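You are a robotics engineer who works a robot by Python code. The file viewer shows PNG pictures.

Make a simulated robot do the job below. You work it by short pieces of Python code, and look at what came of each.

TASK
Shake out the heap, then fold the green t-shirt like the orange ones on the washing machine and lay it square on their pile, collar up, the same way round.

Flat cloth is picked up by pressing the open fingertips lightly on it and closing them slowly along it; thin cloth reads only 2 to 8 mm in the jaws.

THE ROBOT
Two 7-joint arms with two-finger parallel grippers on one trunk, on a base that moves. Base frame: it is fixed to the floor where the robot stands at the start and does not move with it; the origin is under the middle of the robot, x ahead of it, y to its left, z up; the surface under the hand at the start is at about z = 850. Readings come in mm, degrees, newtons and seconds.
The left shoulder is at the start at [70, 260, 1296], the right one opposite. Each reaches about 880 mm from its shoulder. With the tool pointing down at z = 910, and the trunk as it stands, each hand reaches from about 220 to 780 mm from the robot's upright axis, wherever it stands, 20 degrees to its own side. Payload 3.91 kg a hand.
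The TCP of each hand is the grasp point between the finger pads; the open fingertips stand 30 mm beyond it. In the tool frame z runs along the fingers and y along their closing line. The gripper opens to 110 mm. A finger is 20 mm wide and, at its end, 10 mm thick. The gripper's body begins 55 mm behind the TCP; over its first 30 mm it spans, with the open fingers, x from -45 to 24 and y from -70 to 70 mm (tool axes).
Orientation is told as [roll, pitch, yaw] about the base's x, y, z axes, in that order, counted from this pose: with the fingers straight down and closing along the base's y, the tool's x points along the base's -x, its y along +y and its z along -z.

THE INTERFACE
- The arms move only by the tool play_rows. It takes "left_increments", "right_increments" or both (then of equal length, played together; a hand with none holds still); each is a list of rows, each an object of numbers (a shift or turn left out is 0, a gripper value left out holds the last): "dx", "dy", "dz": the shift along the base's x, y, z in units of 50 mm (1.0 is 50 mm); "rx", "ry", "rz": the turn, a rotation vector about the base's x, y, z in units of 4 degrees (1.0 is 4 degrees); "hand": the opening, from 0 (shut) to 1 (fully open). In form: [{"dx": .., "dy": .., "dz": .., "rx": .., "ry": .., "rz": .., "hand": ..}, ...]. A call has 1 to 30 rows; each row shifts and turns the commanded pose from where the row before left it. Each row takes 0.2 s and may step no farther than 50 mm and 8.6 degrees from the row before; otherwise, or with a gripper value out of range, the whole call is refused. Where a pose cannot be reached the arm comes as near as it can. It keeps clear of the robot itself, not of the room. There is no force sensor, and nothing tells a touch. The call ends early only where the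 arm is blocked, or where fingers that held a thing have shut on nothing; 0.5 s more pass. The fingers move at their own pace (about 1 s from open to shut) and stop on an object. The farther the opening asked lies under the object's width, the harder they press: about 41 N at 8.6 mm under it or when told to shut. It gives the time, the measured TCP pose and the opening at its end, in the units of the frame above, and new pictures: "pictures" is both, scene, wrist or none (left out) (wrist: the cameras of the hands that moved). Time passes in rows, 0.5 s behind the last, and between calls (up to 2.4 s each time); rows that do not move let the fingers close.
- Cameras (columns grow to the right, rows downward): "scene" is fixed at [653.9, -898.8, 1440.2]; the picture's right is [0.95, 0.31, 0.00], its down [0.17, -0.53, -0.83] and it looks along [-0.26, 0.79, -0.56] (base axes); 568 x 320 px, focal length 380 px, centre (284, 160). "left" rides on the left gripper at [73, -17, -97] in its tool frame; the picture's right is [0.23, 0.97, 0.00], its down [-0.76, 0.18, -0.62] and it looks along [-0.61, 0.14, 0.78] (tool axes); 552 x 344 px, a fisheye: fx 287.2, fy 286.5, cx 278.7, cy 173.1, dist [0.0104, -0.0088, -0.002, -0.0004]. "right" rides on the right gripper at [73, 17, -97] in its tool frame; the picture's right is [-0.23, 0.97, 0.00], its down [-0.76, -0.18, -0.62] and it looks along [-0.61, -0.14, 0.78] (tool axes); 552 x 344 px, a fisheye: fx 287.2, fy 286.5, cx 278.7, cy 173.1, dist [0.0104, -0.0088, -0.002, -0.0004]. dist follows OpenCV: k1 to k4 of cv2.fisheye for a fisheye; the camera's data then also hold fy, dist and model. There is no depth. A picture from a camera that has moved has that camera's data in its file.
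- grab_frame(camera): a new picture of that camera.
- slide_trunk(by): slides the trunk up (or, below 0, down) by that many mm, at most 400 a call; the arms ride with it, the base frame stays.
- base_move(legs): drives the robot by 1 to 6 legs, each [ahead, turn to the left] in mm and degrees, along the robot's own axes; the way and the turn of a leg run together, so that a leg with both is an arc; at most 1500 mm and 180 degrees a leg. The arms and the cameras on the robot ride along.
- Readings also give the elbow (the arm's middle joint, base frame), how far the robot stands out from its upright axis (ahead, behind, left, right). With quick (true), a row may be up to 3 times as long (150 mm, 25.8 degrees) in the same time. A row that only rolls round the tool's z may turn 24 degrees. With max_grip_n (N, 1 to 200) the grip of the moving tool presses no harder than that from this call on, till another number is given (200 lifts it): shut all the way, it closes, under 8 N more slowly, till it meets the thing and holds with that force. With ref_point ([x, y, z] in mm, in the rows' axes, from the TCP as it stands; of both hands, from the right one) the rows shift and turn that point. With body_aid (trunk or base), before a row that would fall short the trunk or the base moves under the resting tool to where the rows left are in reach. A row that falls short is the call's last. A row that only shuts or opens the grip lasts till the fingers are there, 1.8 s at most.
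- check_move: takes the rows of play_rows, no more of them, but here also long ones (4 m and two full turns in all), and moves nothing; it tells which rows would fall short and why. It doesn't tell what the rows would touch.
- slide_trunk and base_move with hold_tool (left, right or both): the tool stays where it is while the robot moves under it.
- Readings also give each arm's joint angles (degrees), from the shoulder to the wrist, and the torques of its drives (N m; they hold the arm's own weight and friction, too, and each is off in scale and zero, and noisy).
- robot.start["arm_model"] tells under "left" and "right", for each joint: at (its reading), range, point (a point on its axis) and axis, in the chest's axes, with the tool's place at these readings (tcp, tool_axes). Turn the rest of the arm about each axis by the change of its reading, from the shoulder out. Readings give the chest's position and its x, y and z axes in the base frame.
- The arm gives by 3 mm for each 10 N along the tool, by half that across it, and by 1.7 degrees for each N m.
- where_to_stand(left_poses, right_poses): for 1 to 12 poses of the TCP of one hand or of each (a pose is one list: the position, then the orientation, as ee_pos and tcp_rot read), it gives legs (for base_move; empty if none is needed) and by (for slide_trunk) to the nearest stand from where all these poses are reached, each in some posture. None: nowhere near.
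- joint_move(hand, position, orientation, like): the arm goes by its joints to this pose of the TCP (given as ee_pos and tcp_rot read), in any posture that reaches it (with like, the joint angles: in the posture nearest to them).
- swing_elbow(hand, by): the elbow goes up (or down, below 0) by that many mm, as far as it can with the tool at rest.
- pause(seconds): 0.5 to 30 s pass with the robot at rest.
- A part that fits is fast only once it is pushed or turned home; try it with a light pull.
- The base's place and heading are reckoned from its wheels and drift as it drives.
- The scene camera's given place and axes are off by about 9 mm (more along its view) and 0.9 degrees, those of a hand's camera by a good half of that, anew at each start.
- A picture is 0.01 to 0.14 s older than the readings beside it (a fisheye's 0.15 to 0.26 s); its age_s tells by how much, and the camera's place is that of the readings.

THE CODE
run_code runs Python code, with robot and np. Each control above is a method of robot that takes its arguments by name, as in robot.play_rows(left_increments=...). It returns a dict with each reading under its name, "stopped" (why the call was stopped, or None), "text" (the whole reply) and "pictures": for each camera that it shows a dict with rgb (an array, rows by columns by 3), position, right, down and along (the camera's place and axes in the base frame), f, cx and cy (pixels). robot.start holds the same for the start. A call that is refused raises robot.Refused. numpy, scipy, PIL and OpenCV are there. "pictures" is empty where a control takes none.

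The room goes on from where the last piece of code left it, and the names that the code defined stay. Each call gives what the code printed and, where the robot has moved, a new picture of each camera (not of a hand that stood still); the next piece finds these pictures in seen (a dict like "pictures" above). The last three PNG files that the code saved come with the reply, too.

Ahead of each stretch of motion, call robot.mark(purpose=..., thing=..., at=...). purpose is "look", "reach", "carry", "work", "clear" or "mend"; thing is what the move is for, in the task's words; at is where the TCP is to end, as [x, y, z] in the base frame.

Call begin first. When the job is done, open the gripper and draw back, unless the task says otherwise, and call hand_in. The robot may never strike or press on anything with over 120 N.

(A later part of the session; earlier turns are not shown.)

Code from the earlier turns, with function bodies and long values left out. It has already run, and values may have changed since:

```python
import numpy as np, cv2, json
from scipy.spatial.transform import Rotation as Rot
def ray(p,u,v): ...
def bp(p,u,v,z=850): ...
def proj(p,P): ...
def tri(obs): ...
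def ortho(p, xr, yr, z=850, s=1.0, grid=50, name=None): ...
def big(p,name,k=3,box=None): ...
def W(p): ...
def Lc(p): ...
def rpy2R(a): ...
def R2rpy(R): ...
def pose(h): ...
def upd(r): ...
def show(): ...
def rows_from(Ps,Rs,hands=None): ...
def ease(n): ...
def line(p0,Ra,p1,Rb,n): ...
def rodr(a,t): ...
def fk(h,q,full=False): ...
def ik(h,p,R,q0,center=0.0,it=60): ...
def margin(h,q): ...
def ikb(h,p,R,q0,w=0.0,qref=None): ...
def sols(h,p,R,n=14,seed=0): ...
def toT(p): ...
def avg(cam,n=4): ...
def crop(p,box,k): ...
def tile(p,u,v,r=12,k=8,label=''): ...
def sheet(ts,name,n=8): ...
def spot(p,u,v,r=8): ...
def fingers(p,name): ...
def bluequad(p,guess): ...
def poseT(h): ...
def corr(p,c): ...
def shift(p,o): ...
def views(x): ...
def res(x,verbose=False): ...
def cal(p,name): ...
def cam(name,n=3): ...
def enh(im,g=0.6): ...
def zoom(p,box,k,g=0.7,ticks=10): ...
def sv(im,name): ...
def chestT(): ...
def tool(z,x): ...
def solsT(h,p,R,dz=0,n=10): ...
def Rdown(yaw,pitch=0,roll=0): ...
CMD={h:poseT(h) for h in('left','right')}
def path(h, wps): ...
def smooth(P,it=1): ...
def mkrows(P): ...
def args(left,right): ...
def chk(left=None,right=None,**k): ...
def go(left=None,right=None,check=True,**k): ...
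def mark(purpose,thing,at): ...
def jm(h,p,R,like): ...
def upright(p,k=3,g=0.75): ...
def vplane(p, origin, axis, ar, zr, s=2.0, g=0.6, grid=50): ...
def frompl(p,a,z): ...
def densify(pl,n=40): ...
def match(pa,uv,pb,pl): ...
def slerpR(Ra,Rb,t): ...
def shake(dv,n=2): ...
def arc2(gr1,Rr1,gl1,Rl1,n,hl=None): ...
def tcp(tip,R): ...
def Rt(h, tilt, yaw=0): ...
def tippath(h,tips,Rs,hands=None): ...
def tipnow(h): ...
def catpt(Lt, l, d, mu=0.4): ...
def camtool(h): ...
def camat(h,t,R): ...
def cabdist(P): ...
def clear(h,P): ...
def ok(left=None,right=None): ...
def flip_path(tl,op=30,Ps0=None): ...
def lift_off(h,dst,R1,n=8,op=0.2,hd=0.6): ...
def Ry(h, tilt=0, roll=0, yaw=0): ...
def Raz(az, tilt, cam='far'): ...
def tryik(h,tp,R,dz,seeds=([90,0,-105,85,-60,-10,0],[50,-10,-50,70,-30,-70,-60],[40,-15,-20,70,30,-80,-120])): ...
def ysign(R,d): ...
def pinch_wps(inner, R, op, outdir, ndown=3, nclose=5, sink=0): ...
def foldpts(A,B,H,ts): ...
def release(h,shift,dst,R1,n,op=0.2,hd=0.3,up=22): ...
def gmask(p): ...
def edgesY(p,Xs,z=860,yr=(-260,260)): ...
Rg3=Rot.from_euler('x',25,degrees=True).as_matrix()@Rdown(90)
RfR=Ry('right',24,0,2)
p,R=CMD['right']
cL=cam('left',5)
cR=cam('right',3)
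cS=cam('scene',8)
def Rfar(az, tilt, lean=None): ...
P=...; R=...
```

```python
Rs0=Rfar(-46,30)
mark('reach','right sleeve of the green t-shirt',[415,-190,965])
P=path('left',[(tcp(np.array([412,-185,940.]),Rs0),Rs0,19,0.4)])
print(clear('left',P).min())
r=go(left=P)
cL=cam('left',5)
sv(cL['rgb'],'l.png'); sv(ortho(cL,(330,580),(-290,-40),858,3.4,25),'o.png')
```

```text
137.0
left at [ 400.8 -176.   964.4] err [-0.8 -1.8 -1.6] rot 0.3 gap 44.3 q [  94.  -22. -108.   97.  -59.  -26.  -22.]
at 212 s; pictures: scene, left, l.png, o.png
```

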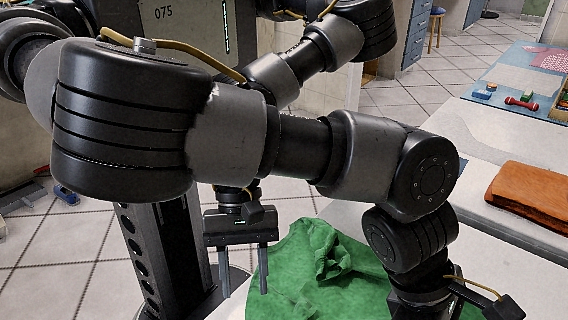

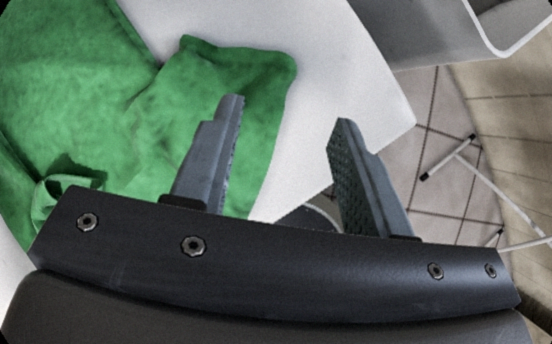

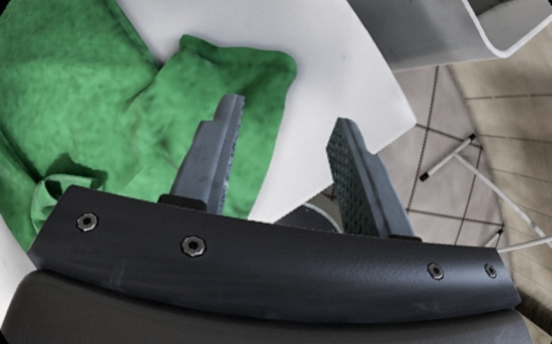

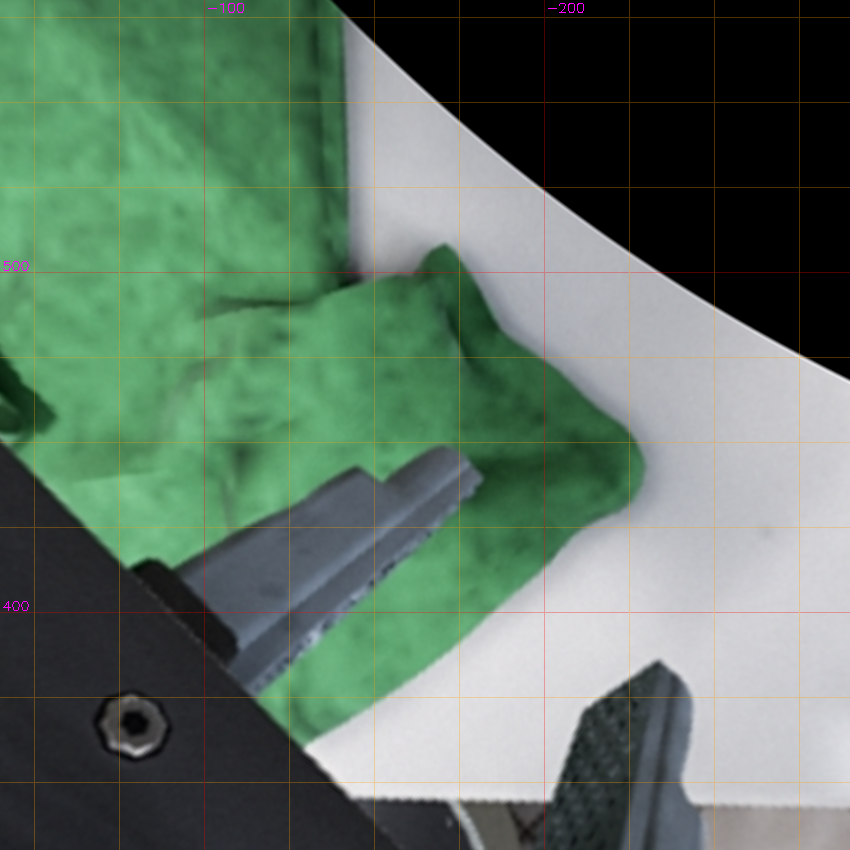

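```python
e=np.array([0.69,-0.72,0]);n=np.array([0.72,0.69,0])
C=np.array([445,-231,857.])
inL=C-5*e+14*n
inR=np.array([732,-113,856.])
print(inL)
mark('reach','right sleeve and right hem corner of the green t-shirt',list(tcp(inL,Rs0)))
PL=path('left',pinch_wps(inL,Rs0,38,-n,ndown=4,nclose=5))
PR=path('right',pinch_wps(inR,RfR,40,[0,-1,0],ndown=4,nclose=5))
print(clear('right',PR).min())
r=go(left=PL,right=PR)
cL=cam('left',3);cR=cam('right',3)
sv(zoom(cL,(160,20,400,200),4),'l.png'); sv(zoom(cR,(140,20,380,200),4),'r.png')
```

```text
[ 451.6 -217.7  857. ]
126.0
left at [ 438.1 -210.8  883. ] err [-1.3 -2.1  0. ] rot 0.5 gap 2.2 q [  74.  -22. -104.   74.  -55.  -34.  -50.]
right at [ 717.4 -116.3  883.8] err [-2.4 -0.4  0.4] rot 0.2 gap 2.2 q [  86.    8. -119.   56.  -48.   -6.  -37.]
at 215 s; pictures: scene, right, left, l.png, r.png
```

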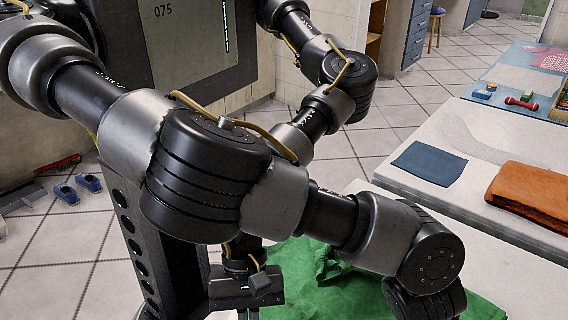

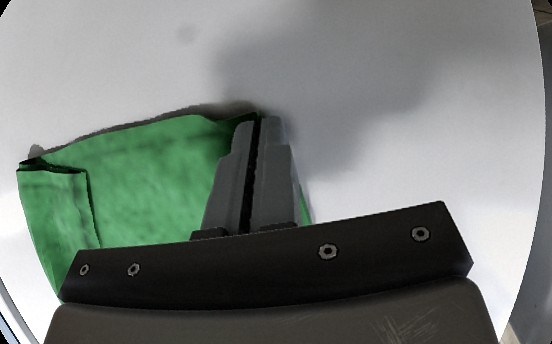

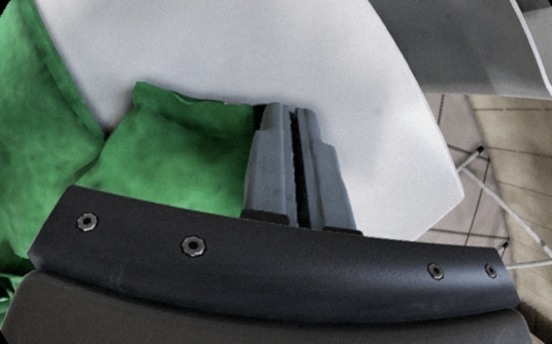

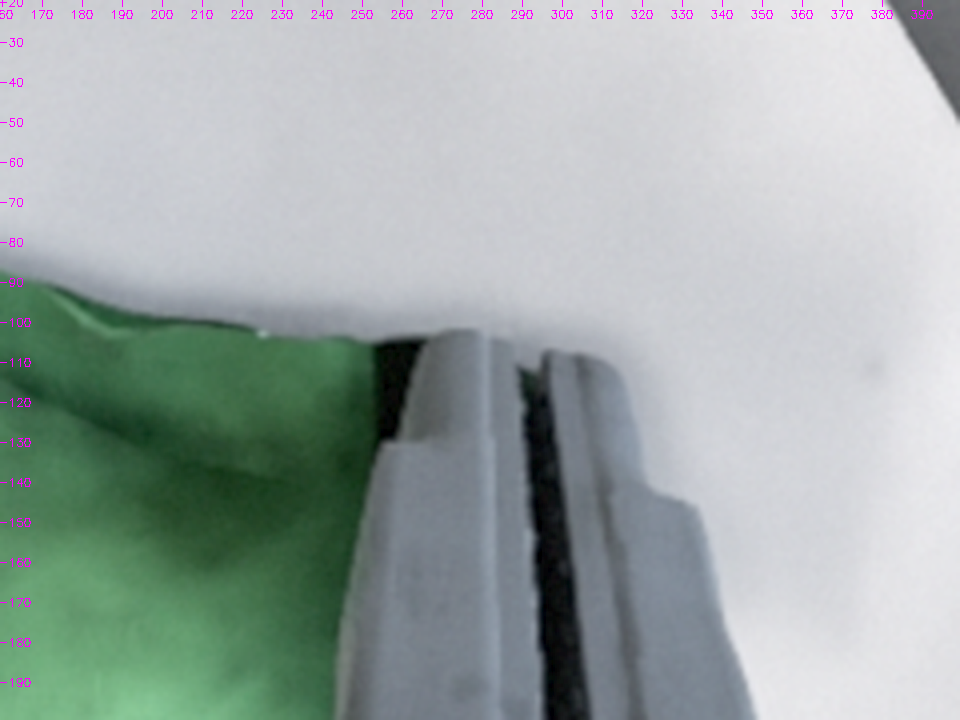

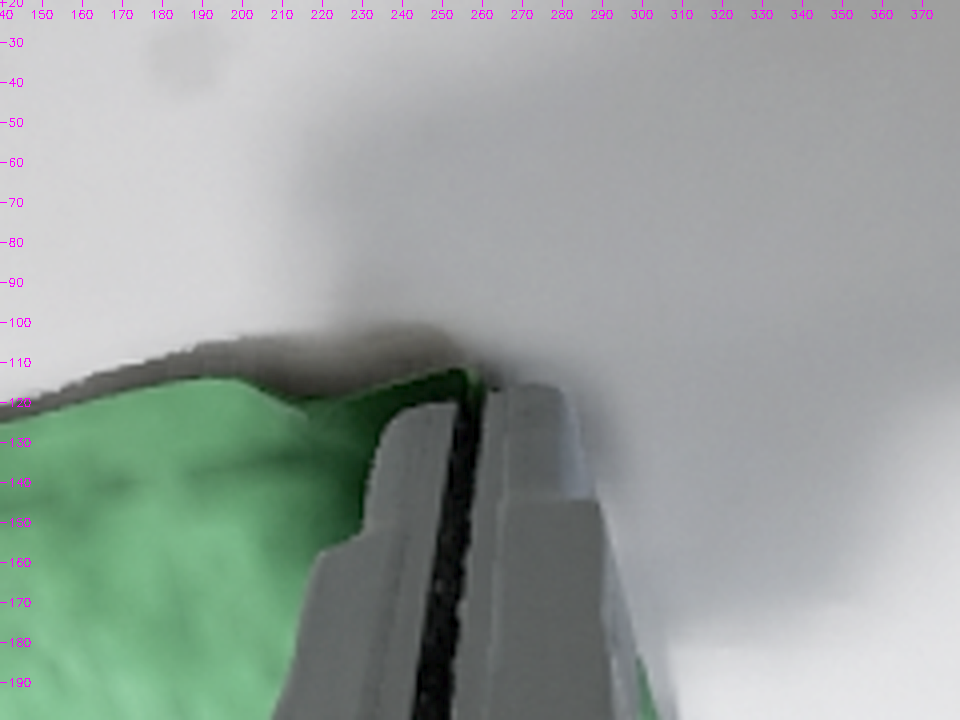

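```python
Rs1=Rfar(44,8)
print(np.degrees(Rot.from_matrix(Rs1@Rs0.T).magnitude()))
AL=tipnow('left');AR=tipnow('right');print(AL,AR)
AL=CMD['left'][0]+Rs0[:,2]*30;AR=CMD['right'][0]+RfR[:,2]*30
BL=np.array([450,52,896.]);BR=np.array([732,-12,872.])
ts=np.array([0.03,0.08,0.15,0.22,0.29,0.36,0.43,0.5,0.57,0.64,0.71,0.78,0.84,0.88,0.90])
tl=foldpts(AL,BL,112,ts);tr=foldpts(AR,BR,46,ts)
ss=np.clip(ts/0.90,0,1)
PL=tippath('left',tl,[slerpR(Rs0,Rs1,s) for s in ss]);PR=tippath('right',tr,[RfR]*len(ts))
print(np.round(tl));print(np.round(tr))
chk(PL,PR);print(clear('right',PR).min(),clear('left',PL).min())
```

```text
92.08649003713961
[ 449.8 -219.5  857. ] [ 732.1 -115.5  856. ]
[[ 450. -219.  868.]
 [ 450. -215.  885.]
 [ 450. -205.  910.]
 [ 450. -188.  933.]
 [ 450. -167.  953.]
 [ 450. -142.  970.]
 [ 450. -113.  982.]
 [ 450.  -84.  988.]
 [ 450.  -54.  990.]
 [ 450.  -26.  986.]
 [ 450.   -1.  977.]
 [ 450.   21.  963.]
 [ 450.   35.  948.]
 [ 450.   42.  936.]
 [ 450.   45.  930.]]
[[ 732. -115.  860.]
 [ 732. -114.  868.]
 [ 732. -110.  878.]
 [ 732. -104.  887.]
 [ 732.  -95.  895.]
 [ 732.  -86.  902.]
 [ 732.  -75.  907.]
 [ 732.  -64.  910.]
 [ 732.  -52.  911.]
 [ 732.  -42.  909.]
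 [ 732.  -32.  905.]
 [ 732.  -24.  899.]
 [ 732.  -18.  893.]
 [ 732.  -16.  888.]
 [ 732.  -15.  886.]]
CHECK: every row is in reach
156.0 131.0
at 215 s; pictures: scene
```

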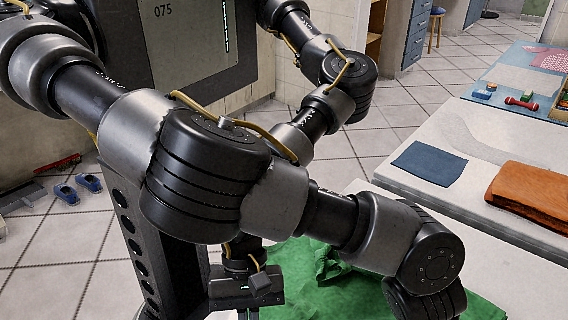

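```python
mark('work','right side of the green t-shirt',list(tcp(tl[-1],Rs1)))
r=go(left=PL,right=PR)
cS=cam('scene',3);cL=cam('left',3);cR=cam('right',3)
print('R',edgesY(cR,[600,650,680,700,730]))
print('L',edgesY(cL,[340,360,380,420,460,500]))
print('S',edgesY(cS,[360,380,420,460,500,550]))
sv(zoom(cS,(230,190,520,320),3),'s.png')
```

```text
left at [446.1  40.7 957.5] err [-0.9 -1.8 -1.9] rot 0.7 gap 2.2 q [ 102.   -6. -117.  102.  -68.    2.   58.]
right at [718.2 -15.9 913.2] err [-1.6 -0.9 -0. ] rot 0.2 gap 2.2 q [  86.   -7. -118.   42.  -54.   -2.  -35.]
R [(600, None, None), (650, None, None), (680, 104.5, -61.0), (700, 104.0, -60.5), (730, 100.5, -58.0)]
L [(340, 77.0, -20.5), (360, 83.0, -30.5), (380, 89.5, -8.5), (420, 86.5, 28.0), (460, 84.0, -72.0), (500, 83.0, -70.0)]
S [(360, 90.0, -73.5), (380, 94.5, -77.5), (420, 93.0, -76.5), (460, 87.5, -75.0), (500, 88.0, -72.5), (550, 216.5, -69.5)]
at 219 s; pictures: scene, right, left, s.png
```

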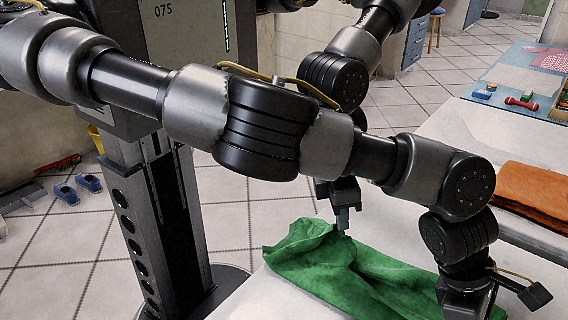

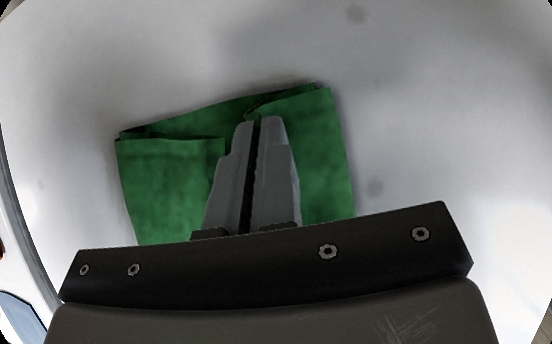

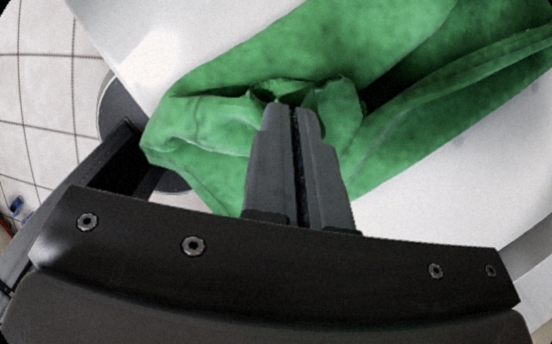

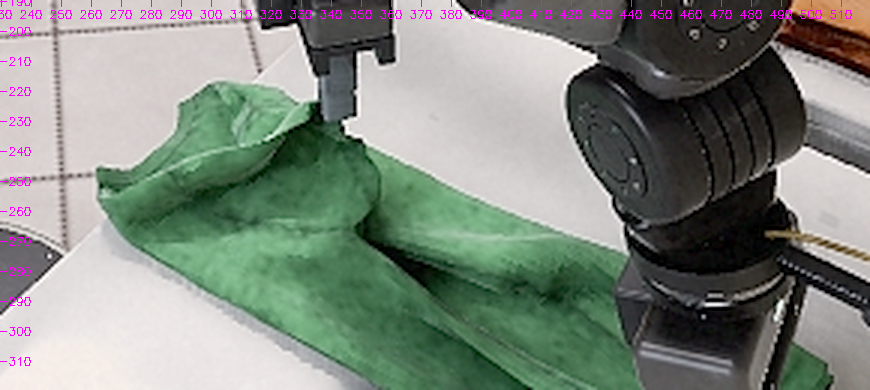

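```python
tl=[np.array(t,float) for t in [(450,49,918),(450,52,905),(450,53,898)]]
tr=[np.array(t,float) for t in [(732,-16,880),(732,-17,874),(732,-17,871)]]
PL=tippath('left',tl,[Rs1]*3);PR=tippath('right',tr,[RfR]*3)
r=go(left=PL,right=PR)
cS=cam('scene',3);cL=cam('left',3);cR=cam('right',3)
print('R',edgesY(cR,[680,700,730]))
print('L',edgesY(cL,[340,360,380,420,460,500]))
print('S',edgesY(cS,[360,380,420,460,500,550]))
sv(zoom(cS,(230,190,520,320),3),'s.png')
```

```text
left at [446.4  49.  926.1] err [-0.6 -1.1 -1.6] rot 0.2 gap 2.2 q [  98.   -5. -119.  101.  -66.   -2.   57.]
right at [717.8 -18.2 897.6] err [-2.  -0.8 -0.8] rot 0.2 gap 2.2 q [  85.   -7. -119.   41.  -52.   -2.  -36.]
R [(680, 105.0, -60.5), (700, 104.5, -59.0), (730, 100.5, -57.0)]
L [(340, 77.0, -194.0), (360, 83.0, -221.0), (380, 90.0, -245.5), (420, 87.5, 41.0), (460, 84.0, -73.0), (500, 86.5, -70.5)]
S [(360, 246.0, -71.5), (380, 255.5, -77.5), (420, 259.5, -76.5), (460, 87.0, -75.0), (500, 89.0, -72.5), (550, 200.5, -69.5)]
at 222 s; pictures: scene, right, left, s.png
```

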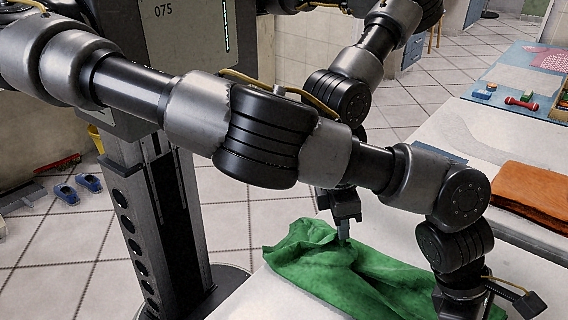

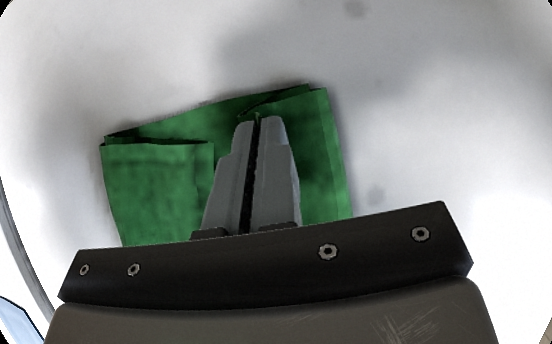

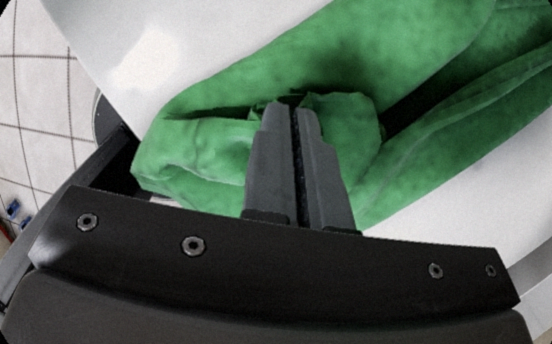

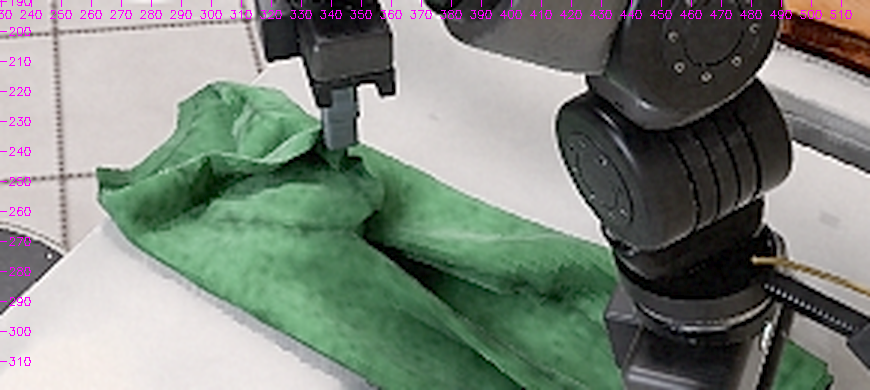

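```python
print({h:[ (j['range']) for j in robot.start['arm_model'][h]['joints']] if 'joints' in robot.start['arm_model'][h] else None for h in ('left','right')})
for dz in (0,-70,-140):
  for tilt in (5,10,15,20):
    print(dz,tilt,'R',tryik('right',np.array([735,-38,855.]),Rt('right',tilt,0),dz),'| L',tryik('left',np.array([733,78,855.]),Rt('left',tilt,0),dz))
for dz in (0,-70,-140):
  for tilt in (0,20,35):
    print(dz,tilt,'R',tryik('right',np.array([340,-48,890.]),Rt('right',tilt,0),dz),'| L',tryik('left',np.array([340,68,890.]),Rt('left',tilt,0),dz))
```

```text
{'left': None, 'right': None}
0 5 R [ 68. -15.  -8.  11.  -0. -74. -71.] e=10.8 m=8 elb=[ 420. -135. 1164.] | L [ 68. -17.  -8.  11.  -0. -73. -73.] e=18.4 m=6 elb=[ 407.  168. 1165.]
0 10 R [ 63. -13. -13.  21. -10. -75. -61.] e=0.1 m=10 elb=[ 412. -145. 1131.] | L [ 67. -17. -10.  11.  -0. -69. -72.] e=4.0 m=6 elb=[ 405.  166. 1161.]
0 15 R [ 60.  -9. -22.  29. -32. -72. -35.] e=0.0 m=14 elb=[ 410. -170. 1113.] | L [ 61. -12. -20.  26. -22. -72. -49.] e=0.0 m=11 elb=[ 395.  192. 1118.]
0 20 R [ 60.  -5. -32.  35. -44. -67. -19.] e=0.0 m=18 elb=[ 410. -188. 1105.] | L [ 60.  -8. -31.  32. -38. -66. -28.] e=0.0 m=15 elb=[ 395.  213. 1108.]
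-70 5 R [ 69. -14.  -8.  21. -10. -86. -62.] e=0.1 m=9 elb=[ 425. -142. 1101.] | L [ 74. -17.  -7.  11.  -0. -80. -73.] e=4.5 m=6 elb=[ 415.  166. 1131.]
-70 10 R [ 67. -10. -12.  27. -38. -83. -36.] e=0.0 m=13 elb=[ 426. -163. 1086.] | L [ 67. -14. -12.  25. -26. -83. -49.] e=0.0 m=9 elb=[ 410.  188. 1089.]
-70 15 R [ 66.  -8. -18.  33. -52. -79. -20.] e=0.0 m=15 elb=[ 425. -176. 1075.] | L [ 66. -11. -18.  30. -45. -78. -28.] e=0.0 m=12 elb=[ 411.  204. 1080.]
-70 20 R [  87.   -5. -103.   34.  -65.   -5.   43.] e=0.0 m=18 elb=[ 445. -171. 1172.] | L [ 64.  -8. -25.  37. -53. -74. -16.] e=0.0 m=15 elb=[ 407.  218. 1064.]
-140 5 R [ 75. -13.  -3.  23. -30. -94. -45.] e=0.0 m=10 elb=[ 435. -153. 1063.] | L [ 75. -16.  -5.  21. -12. -92. -63.] e=0.1 m=7 elb=[ 419.  174. 1070.]
-140 10 R [ 74. -11.  -6.  25. -51. -90. -25.] e=0.0 m=12 elb=[ 437. -164. 1059.] | L [ 74. -13.  -7.  25. -41. -89. -36.] e=0.0 m=10 elb=[ 422.  193. 1059.]
-140 15 R [ 71.  -9.  -8.  33. -62. -89. -14.] e=0.0 m=14 elb=[ 434. -170. 1039.] | L [ 72. -11. -11.  29. -57. -85. -20.] e=0.0 m=12 elb=[ 422.  203. 1049.]
-140 20 R [  97.   -5. -113.   43.  -66.    6.   53.] e=0.0 m=18 elb=[ 446. -178. 1163.] | L [  96.   -9. -114.   37.  -65.    9.   49.] e=0.0 m=14 elb=[ 429.  199. 1158.]
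0 0 R [  96.    2. -119.  126.  -63.  -11.  122.] e=0.0 m=18 elb=[ 452. -221. 1297.] | L [  96.   -1. -118.  123.  -63.  -10.  118.] e=0.0 m=21 elb=[ 436.  251. 1296.]
0 20 R [  99.  -18. -129.  135.  -71.  -32.  153.] e=0.1 m=5 elb=[ 422. -101. 1308.] | L [  99.  -17. -127.  133.  -71.  -31.  147.] e=0.1 m=6 elb=[ 414.  146. 1307.]
0 35 R [ -12.  -19.  -15.  138.  -84. -115.   -8.] e=1.1 m=0 elb=[  23. -121.  918.] | L [ -10.  -16.  -21.  136.  -80. -115.   -9.] e=1.1 m=0 elb=[ 27. 153. 912.]
-70 0 R [ 108.    2. -115.  131.  -60.   -2.  126.] e=0.0 m=13 elb=[ 439. -225. 1303.] | L [ 107.   -0. -114.  128.  -61.   -0.  122.] e=0.0 m=16 elb=[ 423.  255. 1302.]
-70 20 R [ 114.  -17. -122.  142.  -66.  -23.  155.] e=0.1 m=2 elb=[ 401. -103. 1329.] | L [ 113.  -17. -120.  139.  -66.  -22.  149.] e=0.1 m=5 elb=[ 394.  147. 1325.]
-70 35 R [ 108.  -23. -122.  144.  -84.  -28.  170.] e=33.5 m=0 elb=[ 396.  -66. 1288.] | L [ -11.  -23.  -17.  144.  -70. -115.  -29.] e=27.8 m=0 elb=[ 27. 114. 857.]
-140 0 R [ 118.    5. -110.  134.  -58.    9.  128.] e=0.0 m=10 elb=[ 414. -241. 1302.] | L [ 118.    2. -109.  131.  -59.   10.  124.] e=0.0 m=13 elb=[ 398.  269. 1300.]
-140 20 R [ 145.  -23. -132.  144.  -28.  -15.  146.] e=2.1 m=0 elb=[ 278.  -73. 1399.] | L [ 127.  -12. -113.  143.  -60.  -11.  147.] e=0.1 m=1 elb=[ 360.  173. 1339.]
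-140 35 R [ 122.  -23. -111.  144.  -78.  -14.  167.] e=36.1 m=0 elb=[ 360.  -65. 1302.] | L [ 120.  -23. -109.  144.  -82.  -15.  165.] e=26.6 m=0 elb=[ 360.  106. 1290.]
at 222 s; pictures: none, as the robot has not moved
```

```python
def Rcl(camaz,tilt,lean): return Rfar(camaz,tilt,lean)
RhR=Rfar(45,30);RhL=Rfar(-45,30)
def foldR(h,s,endtilt=16):
    sg=1 if h=='right' else -1
    az=sg*(45+90*s);lean=sg*(45+45*s);tilt=30+(endtilt-30)*s
    return Rfar(az,tilt,lean)
def test(h,A,B):
    R0=foldR(h,0)
    w=[(CMD[h][0]+[0,0,50],CMD[h][1],1),(tcp(A+[0,0,60],R0),R0,3),(tcp(A,R0),R0,1)]
    ts=np.linspace(0,1,11)[1:]
    for t,p in zip(ts,foldpts(A,B,170,ts)): w.append((tcp(p,foldR(h,t)),foldR(h,t),1))
    return path(h,w)
PL=test('left',np.array([732,88,857.]),np.array([345,78,895.]));PR=test('right',np.array([735,-48,857.]),np.array([345,-58,895.]))
try: chk(PL,PR)
except Exception as e: print(e)
print(clear('left',PL),clear('right',PR))
```

```text
CHECK: every row is in reach
[130. 121. 120. 123. 139. 171. 138. 121.  88.  79. 100. 136. 174. 160. 138. 121.] [197. 147. 153. 166. 185. 241. 189. 143. 111. 105. 124. 156. 190. 220. 239. 230.]
at 223 s; pictures: scene
```

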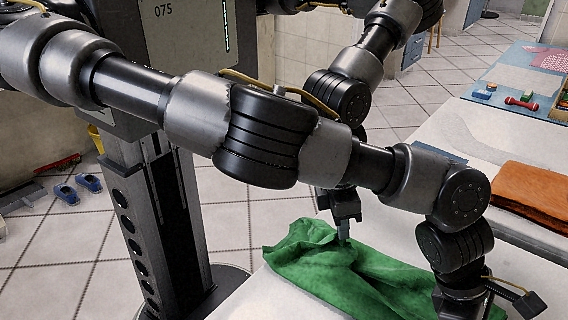

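```python
mark('clear','right side of the green t-shirt',[470,60,990])
pl,Rl=CMD['left'];pr,Rr=CMD['right']
PL=path('left',[(pl,Rl,1),(None,None,1,0.17),(None,None,1),(pl+[0,2,22],Rl,1),(tcp(np.array([500,85,985.]),Rfar(10,12)),Rfar(10,12),6,0.36)])
PR=path('right',[(pr+[0,-9,0],Rr,1),(None,None,1,0.17),(None,None,1),(pr+[-3,-9,22],Rr,1),(tcp(np.array([712,-72,930.]),RhR),RhR,6,0.38)])
r=go(left=PL,right=PR)
cS=cam('scene',5);cL=cam('left',3);cR=cam('right',3)
print('R',edgesY(cR,[650,680,700,730]))
print('L',edgesY(cL,[340,360,380,420,460,500]))
print('S',edgesY(cS,[360,380,420,460,500,550]))
sv(zoom(cS,(250,200,430,320),5),'s.png'); sv(ortho(cR,(600,790),(-120,150),860,3.4,25),'o.png')
```

```text
left at [ 493.4   81.5 1012.7] err [-0.5 -2.4 -1.6] rot 0.6 gap 40.0 q [ 111.    2. -119.  107.  -62.    1.   20.]
right at [699.  -83.7 955.5] err [-2.4 -1.1 -0.5] rot 0.4 gap 42.1 q [  96.   17. -124.   73.  -31.    5.  -70.]
R [(650, 106.0, -62.5), (680, 105.0, -61.5), (700, 104.0, -60.5), (730, 100.5, -58.0)]
L [(340, None, None), (360, 80.5, -11.0), (380, 83.5, -44.0), (420, 90.0, -13.0), (460, 86.0, -71.0), (500, 88.0, -70.0)]
S [(360, 21.0, -71.0), (380, 9.0, -76.0), (420, 9.5, -76.5), (460, 21.5, -75.0), (500, 40.0, -72.5), (550, 8.5, -69.5)]
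at 225 s; pictures: scene, right, left, s.png, o.png
```

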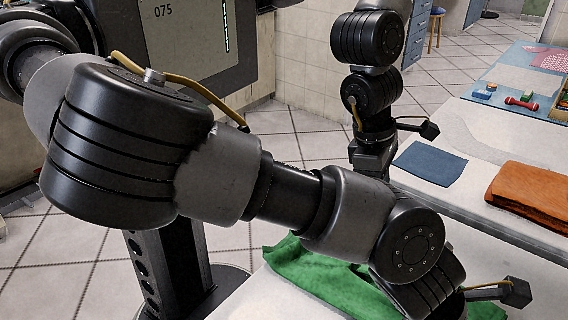

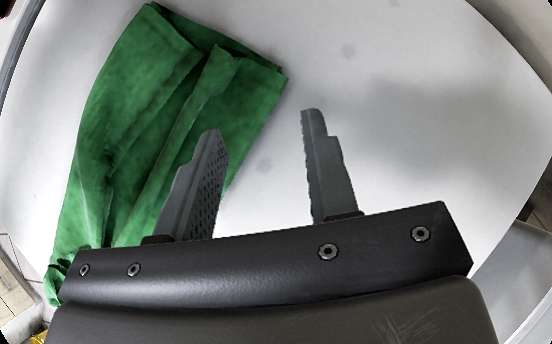

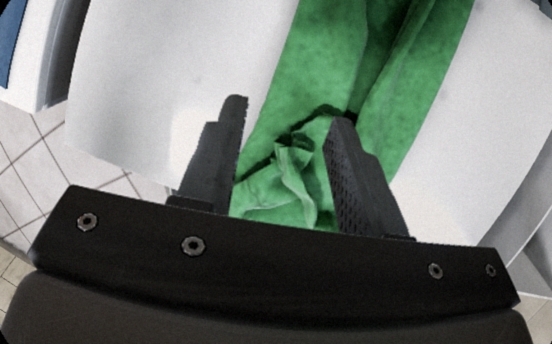

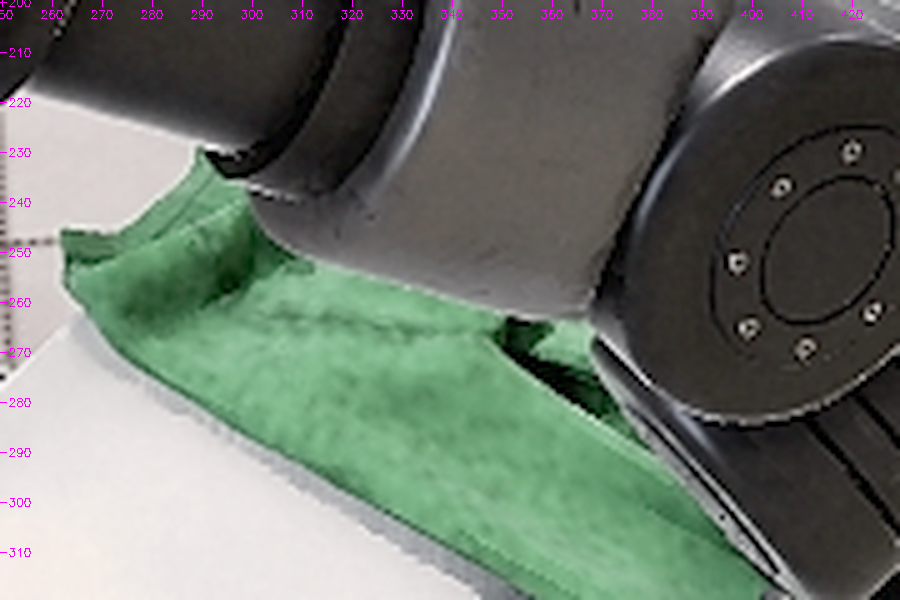

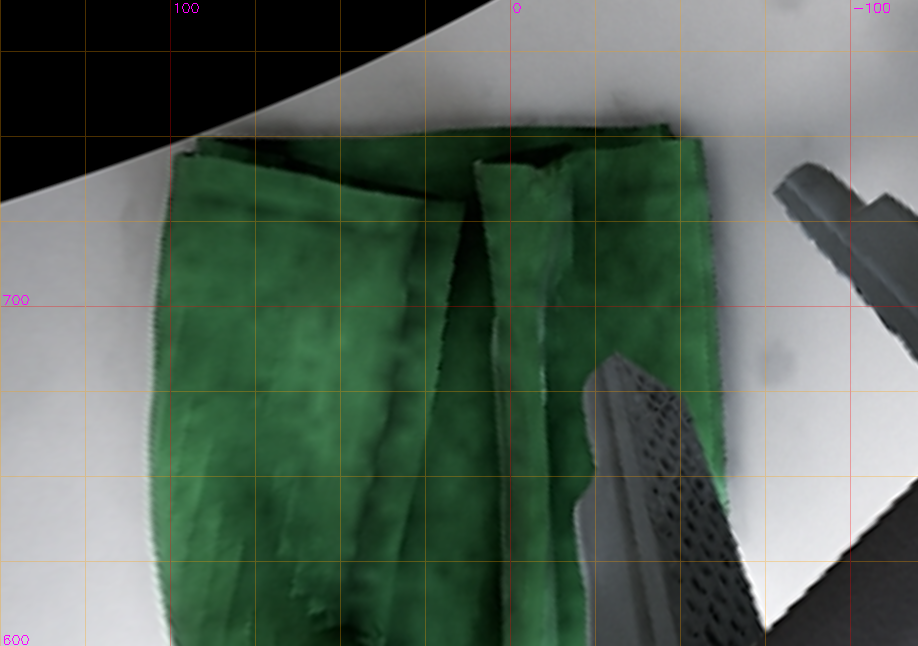

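```python
cL=cam('left',6);cR=cam('right',6)
sv(zoom(cL,(210,0,490,240),3.6,g=0.6),'l.png'); sv(zoom(cR,(30,0,310,320),3,g=0.55),'r.png')
```

```text
Traceback (most recent call last):
  File "code111", line 2, in <module>
    sv(zoom(cL,(210,0,490,240),3.6,g=0.6),'l.png'); sv(zoom(cR,(30,0,310,320),3,g=0.55),'r.png')
       ~~~~^^^^^^^^^^^^^^^^^^^^^^^^^^^^^^
  File "code14", line 11, in zoom
    im=enh(crop(p,box,k),g).copy()
           ~~~~^^^^^^^^^
  File "code10", line 6, in crop
    im=Image.fromarray(p['rgb']).crop(box);return np.array(im.resize((im.width*k,im.height*k),Image.LANCZOS))
                                                           ~~~~~~~~~^^^^^^^^^^^^^^^^^^^^^^^^^^^^^^^^^^^^^^^^
TypeError: 'float' object cannot be interpreted as an integer
at 225 s; pictures: none, as the robot has not moved
```

```python
sv(zoom(cL,(210,0,490,240),4,g=0.6),'l.png'); sv(zoom(cR,(30,0,310,320),3,g=0.55),'r.png')
```

```text
at 225 s; pictures: l.png, r.png
```

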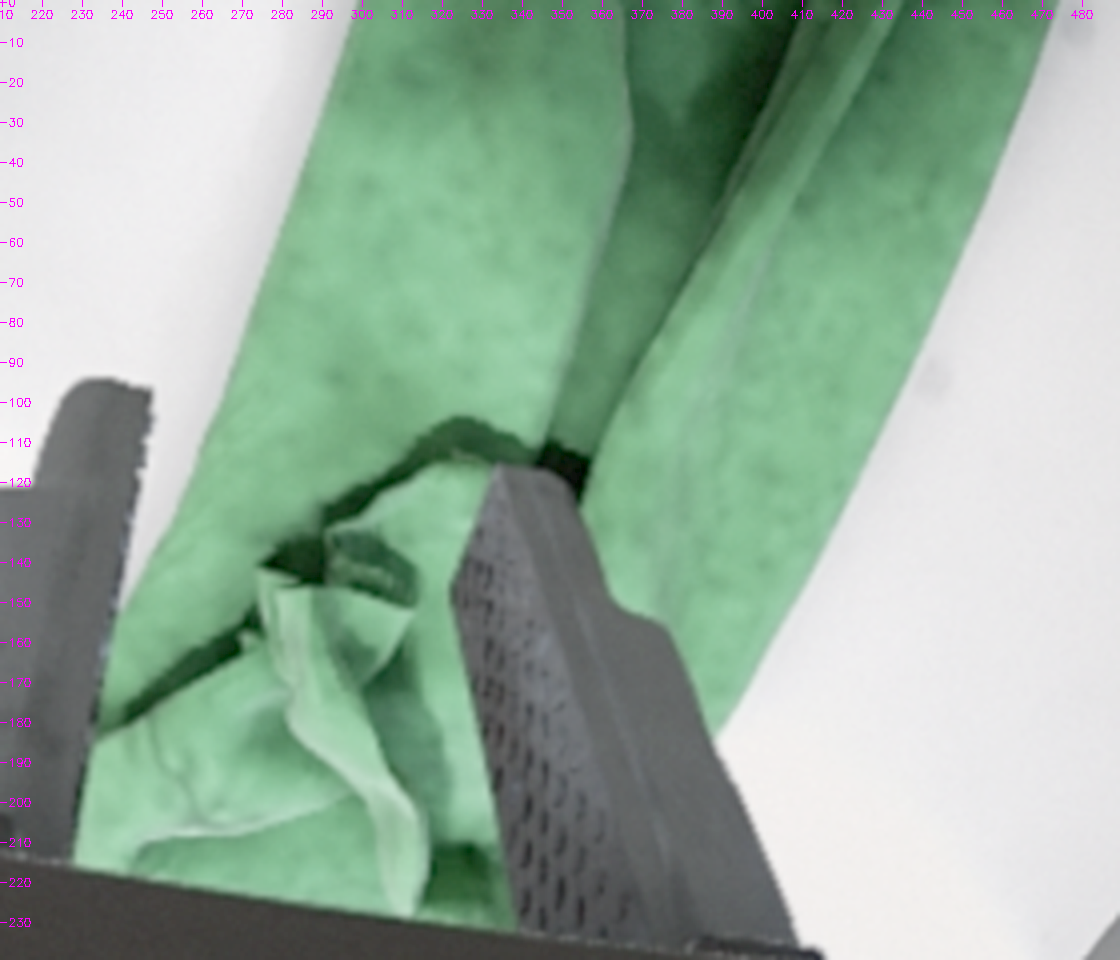

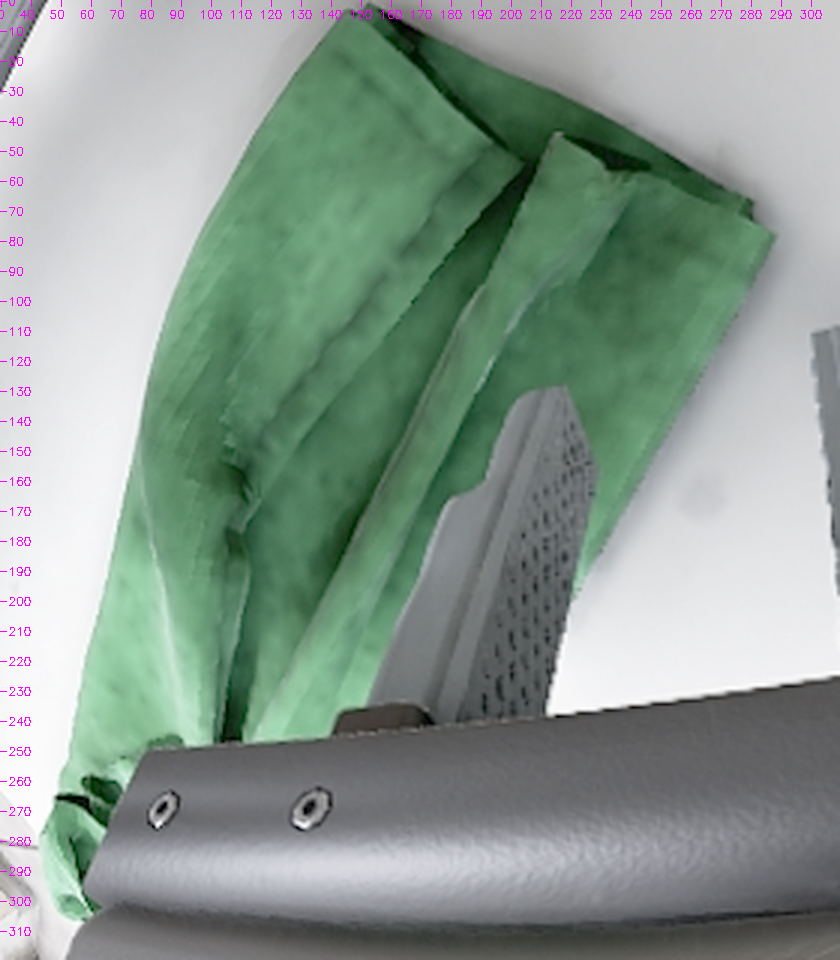

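```python
mark('reach','hem corners of the green t-shirt',[700,120,955])
PL=path('left',[(tcp(np.array([712,112,930.]),RhL),RhL,9,0.38)])
print(clear('left',PL).min())
r=go(left=PL)
cL=cam('left',5);cR=cam('right',5)
sv(ortho(cL,(600,790),(-120,150),860,3.4,25),'l.png'); sv(ortho(cR,(600,790),(-120,150),860,3.4,25),'o.png')
```

```text
122.0
left at [701.  120.4 954.6] err [-0.4 -2.2 -1.4] rot 0.4 gap 40.0 q [  96.   12. -127.   68.  -29.   10.  -71.]
at 228 s; pictures: scene, left, l.png, o.png
```

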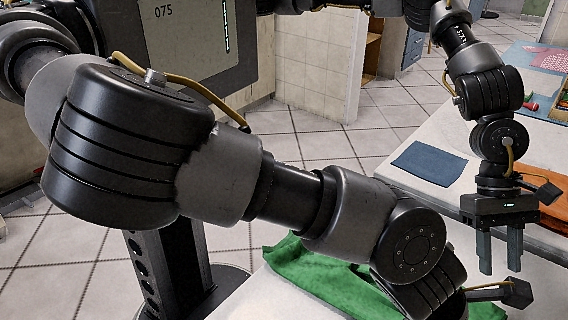

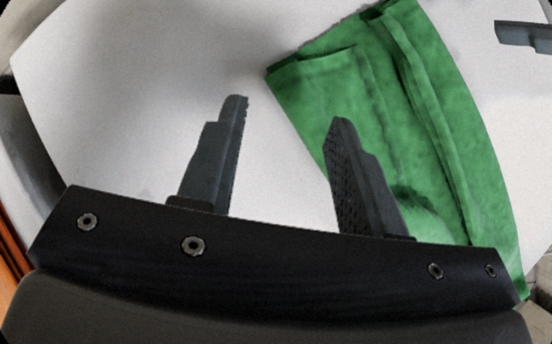

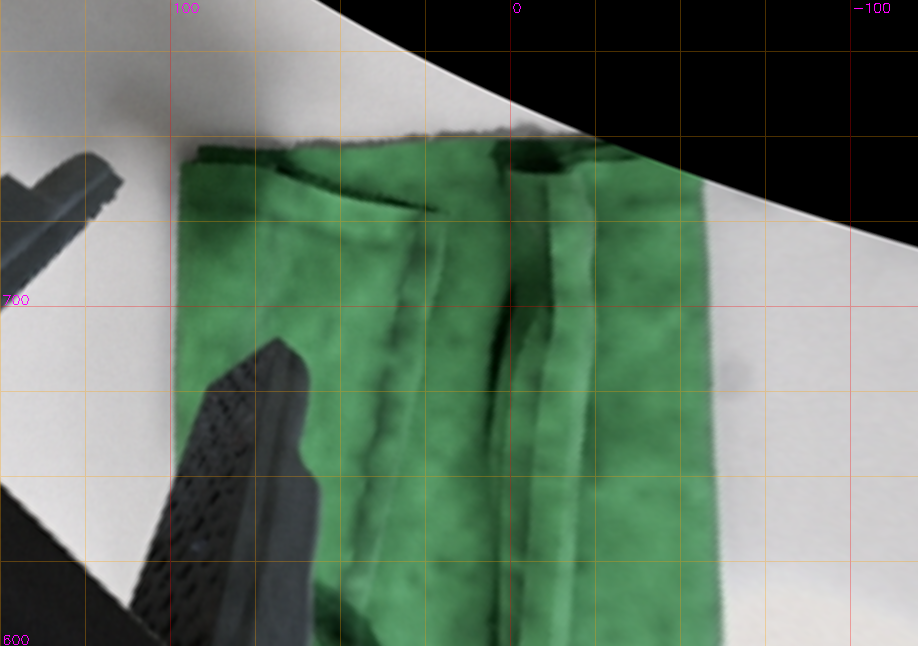

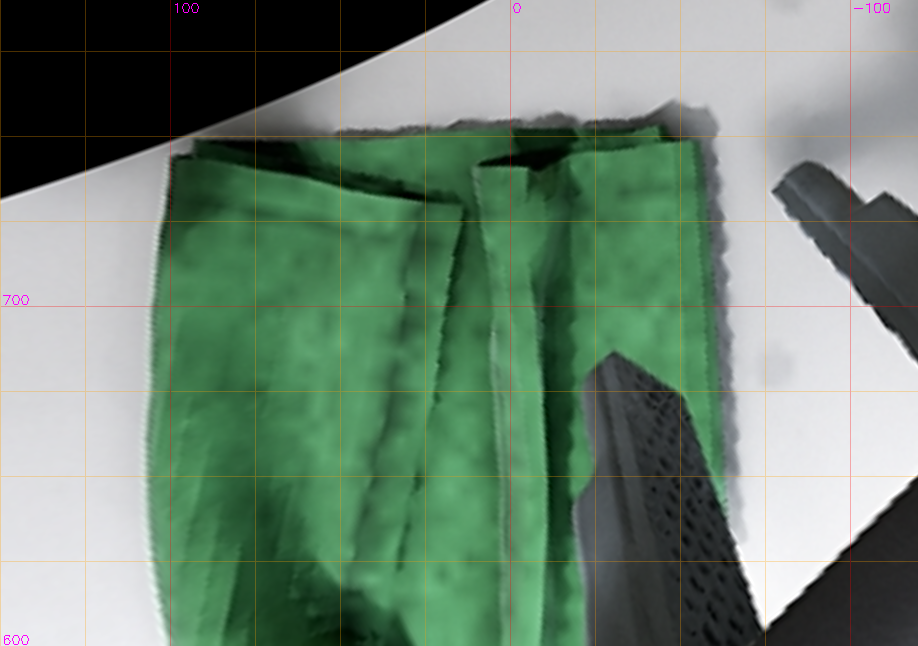

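```python
s2=np.sqrt(0.5)
dR=np.array([s2,-s2,0]);dL=np.array([s2,s2,0])
inR=np.array([749,-54,857.])-21*dR+5*np.array([s2,s2,0])+[2,1,0]
inL=np.array([744,97,857.])-21*dL+5*np.array([s2,-s2,0])+[1,2,0]
print(inR,inL)
mark('reach','hem corners of the green t-shirt',list(tcp(inL,RhL)))
PL=path('left',pinch_wps(inL,RhL,40,dL,ndown=4,nclose=5))
PR=path('right',pinch_wps(inR,RhR,42,dR,ndown=4,nclose=5))
r=go(left=PL,right=PR)
cL=cam('left',3);cR=cam('right',3)
sv(zoom(cL,(200,20,440,200),4),'l.png'); sv(zoom(cR,(110,20,350,200),4),'r.png')
```

```text
[739.7 -34.6 857. ] [733.7  80.6 857. ]
left at [725.1  90.9 885. ] err [ 0.2 -2.1  2. ] rot 0.6 gap 3.2 q [  84.    3. -126.   47.  -28.   14.  -77.]
right at [728.9 -47.6 884.6] err [-2.  -0.6  1.6] rot 0.5 gap 2.2 q [  85.    6. -126.   51.  -27.   11.  -74.]
at 235 s; pictures: scene, right, left, l.png, r.png
```

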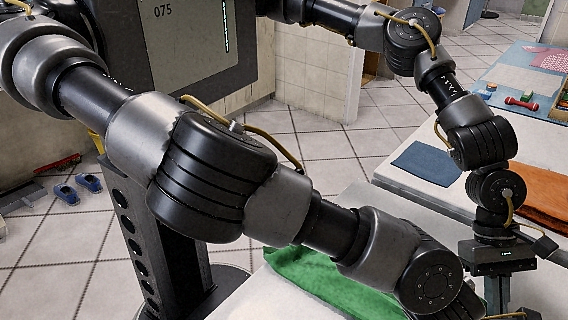

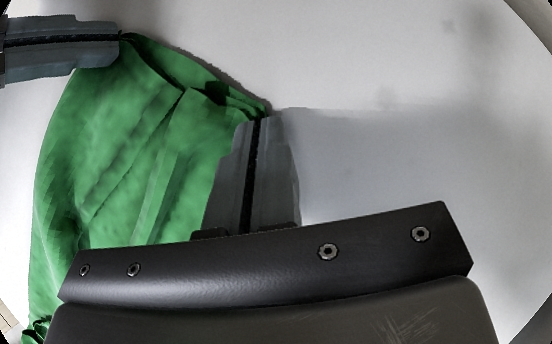

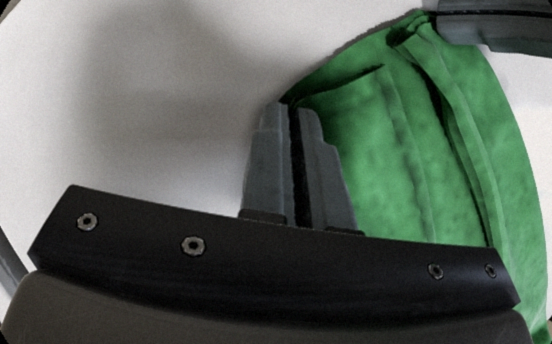

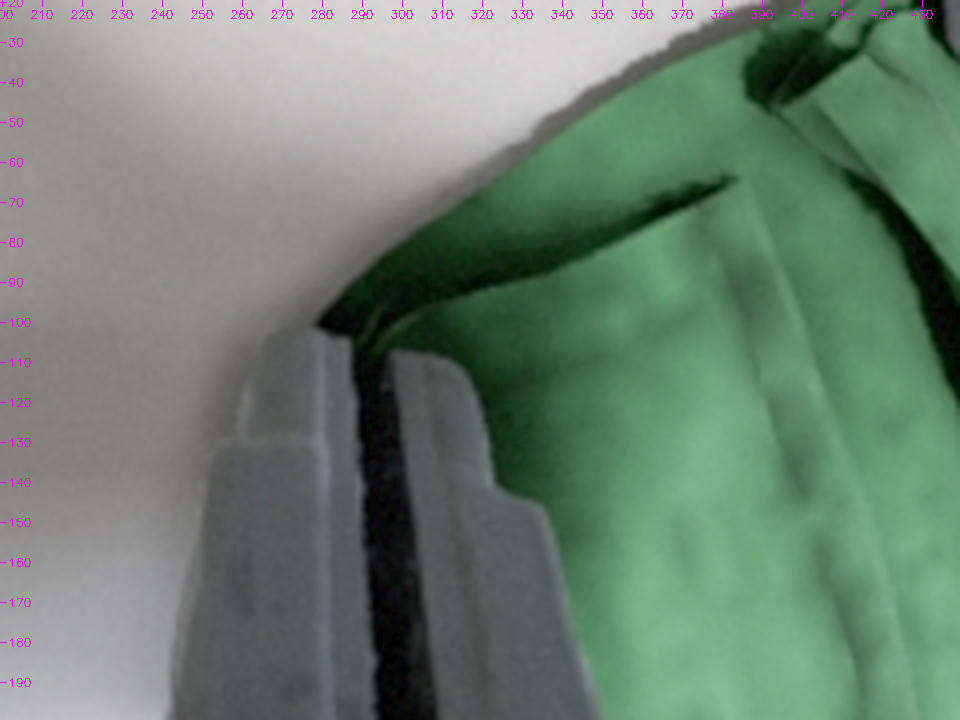

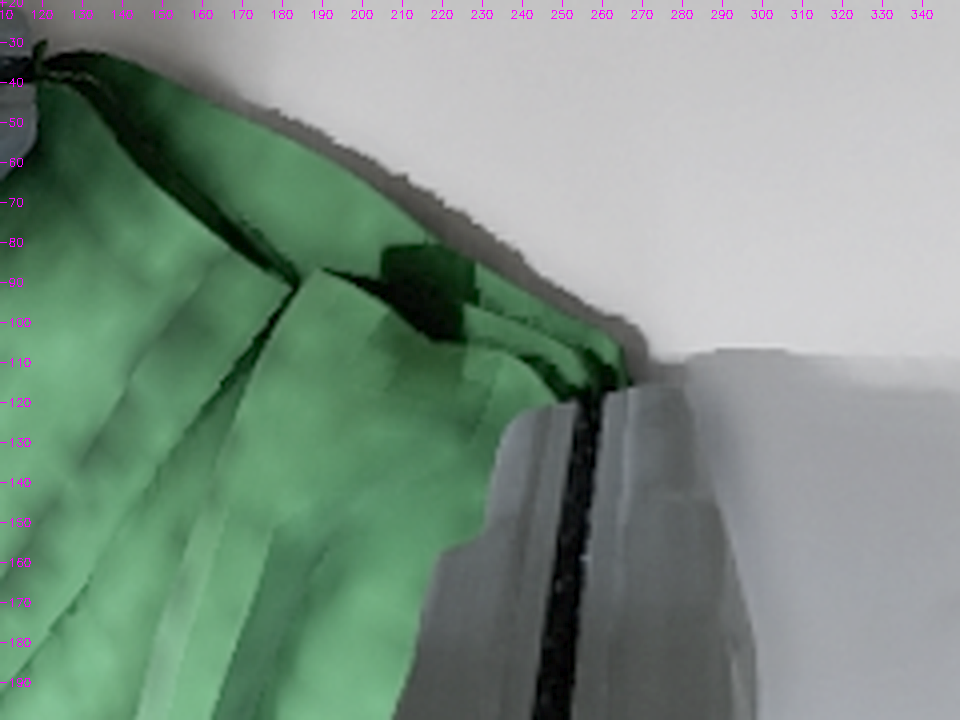

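```python
AL=CMD['left'][0]+RhL[:,2]*30;AR=CMD['right'][0]+RhR[:,2]*30
AL2=np.array([738,93,857.]);AR2=np.array([743,-47,857.])
BL=np.array([338,81,886.]);BR=np.array([338,-59,886.])
ts=np.array([0.025,0.07,0.13,0.19,0.25,0.31,0.37,0.43,0.49,0.55,0.61,0.67,0.73,0.79,0.845,0.885,0.905])
tl=foldpts(AL2,BL,165,ts);tr=foldpts(AR2,BR,165,ts)
for i,w in enumerate([0.7,0.3,0.05]):
    tl[i]=tl[i]+w*(AL-AL2);tr[i]=tr[i]+w*(AR-AR2)
ss=np.clip(ts/0.905,0,1)
PL=tippath('left',tl,[foldR('left',s) for s in ss]);PR=tippath('right',tr,[foldR('right',s) for s in ss])
print(np.round(tl))
print(clear('right',PR).min(),clear('left',PL).min())
mark('work','hem half of the green t-shirt',list(tcp(tl[-1],foldR('left',1))))
r=go(left=PL,right=PR)
cS=cam('scene',3);cL=cam('left',3);cR=cam('right',3)
sv(zoom(cS,(230,170,430,320),4),'s.png')
```

```text
[[ 736.   86.  870.]
 [ 732.   90.  893.]
 [ 721.   92.  924.]
 [ 703.   92.  952.]
 [ 679.   91.  978.]
 [ 650.   90. 1000.]
 [ 617.   89. 1017.]
 [ 582.   88. 1029.]
 [ 544.   87. 1036.]
 [ 507.   86. 1037.]
 [ 470.   85. 1032.]
 [ 436.   84. 1021.]
 [ 406.   83. 1005.]
 [ 380.   82.  984.]
 [ 361.   82.  962.]
 [ 351.   81.  943.]
 [ 347.   81.  934.]]
106.0 77.0
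left at [346.7  86.9 961.6] err [-0.1 -2.6 -1.1] rot 0.3 gap 1.8 q [ 106.   11. -128.  132.  -38.  -15. -118.]
right at [345.3 -68.  962.6] err [-1.6 -1.  -0.1] rot 0.4 gap 1.8 q [ 106.   15. -127.  135.  -41.  -17. -115.]
at 239 s; pictures: scene, right, left, s.png
```

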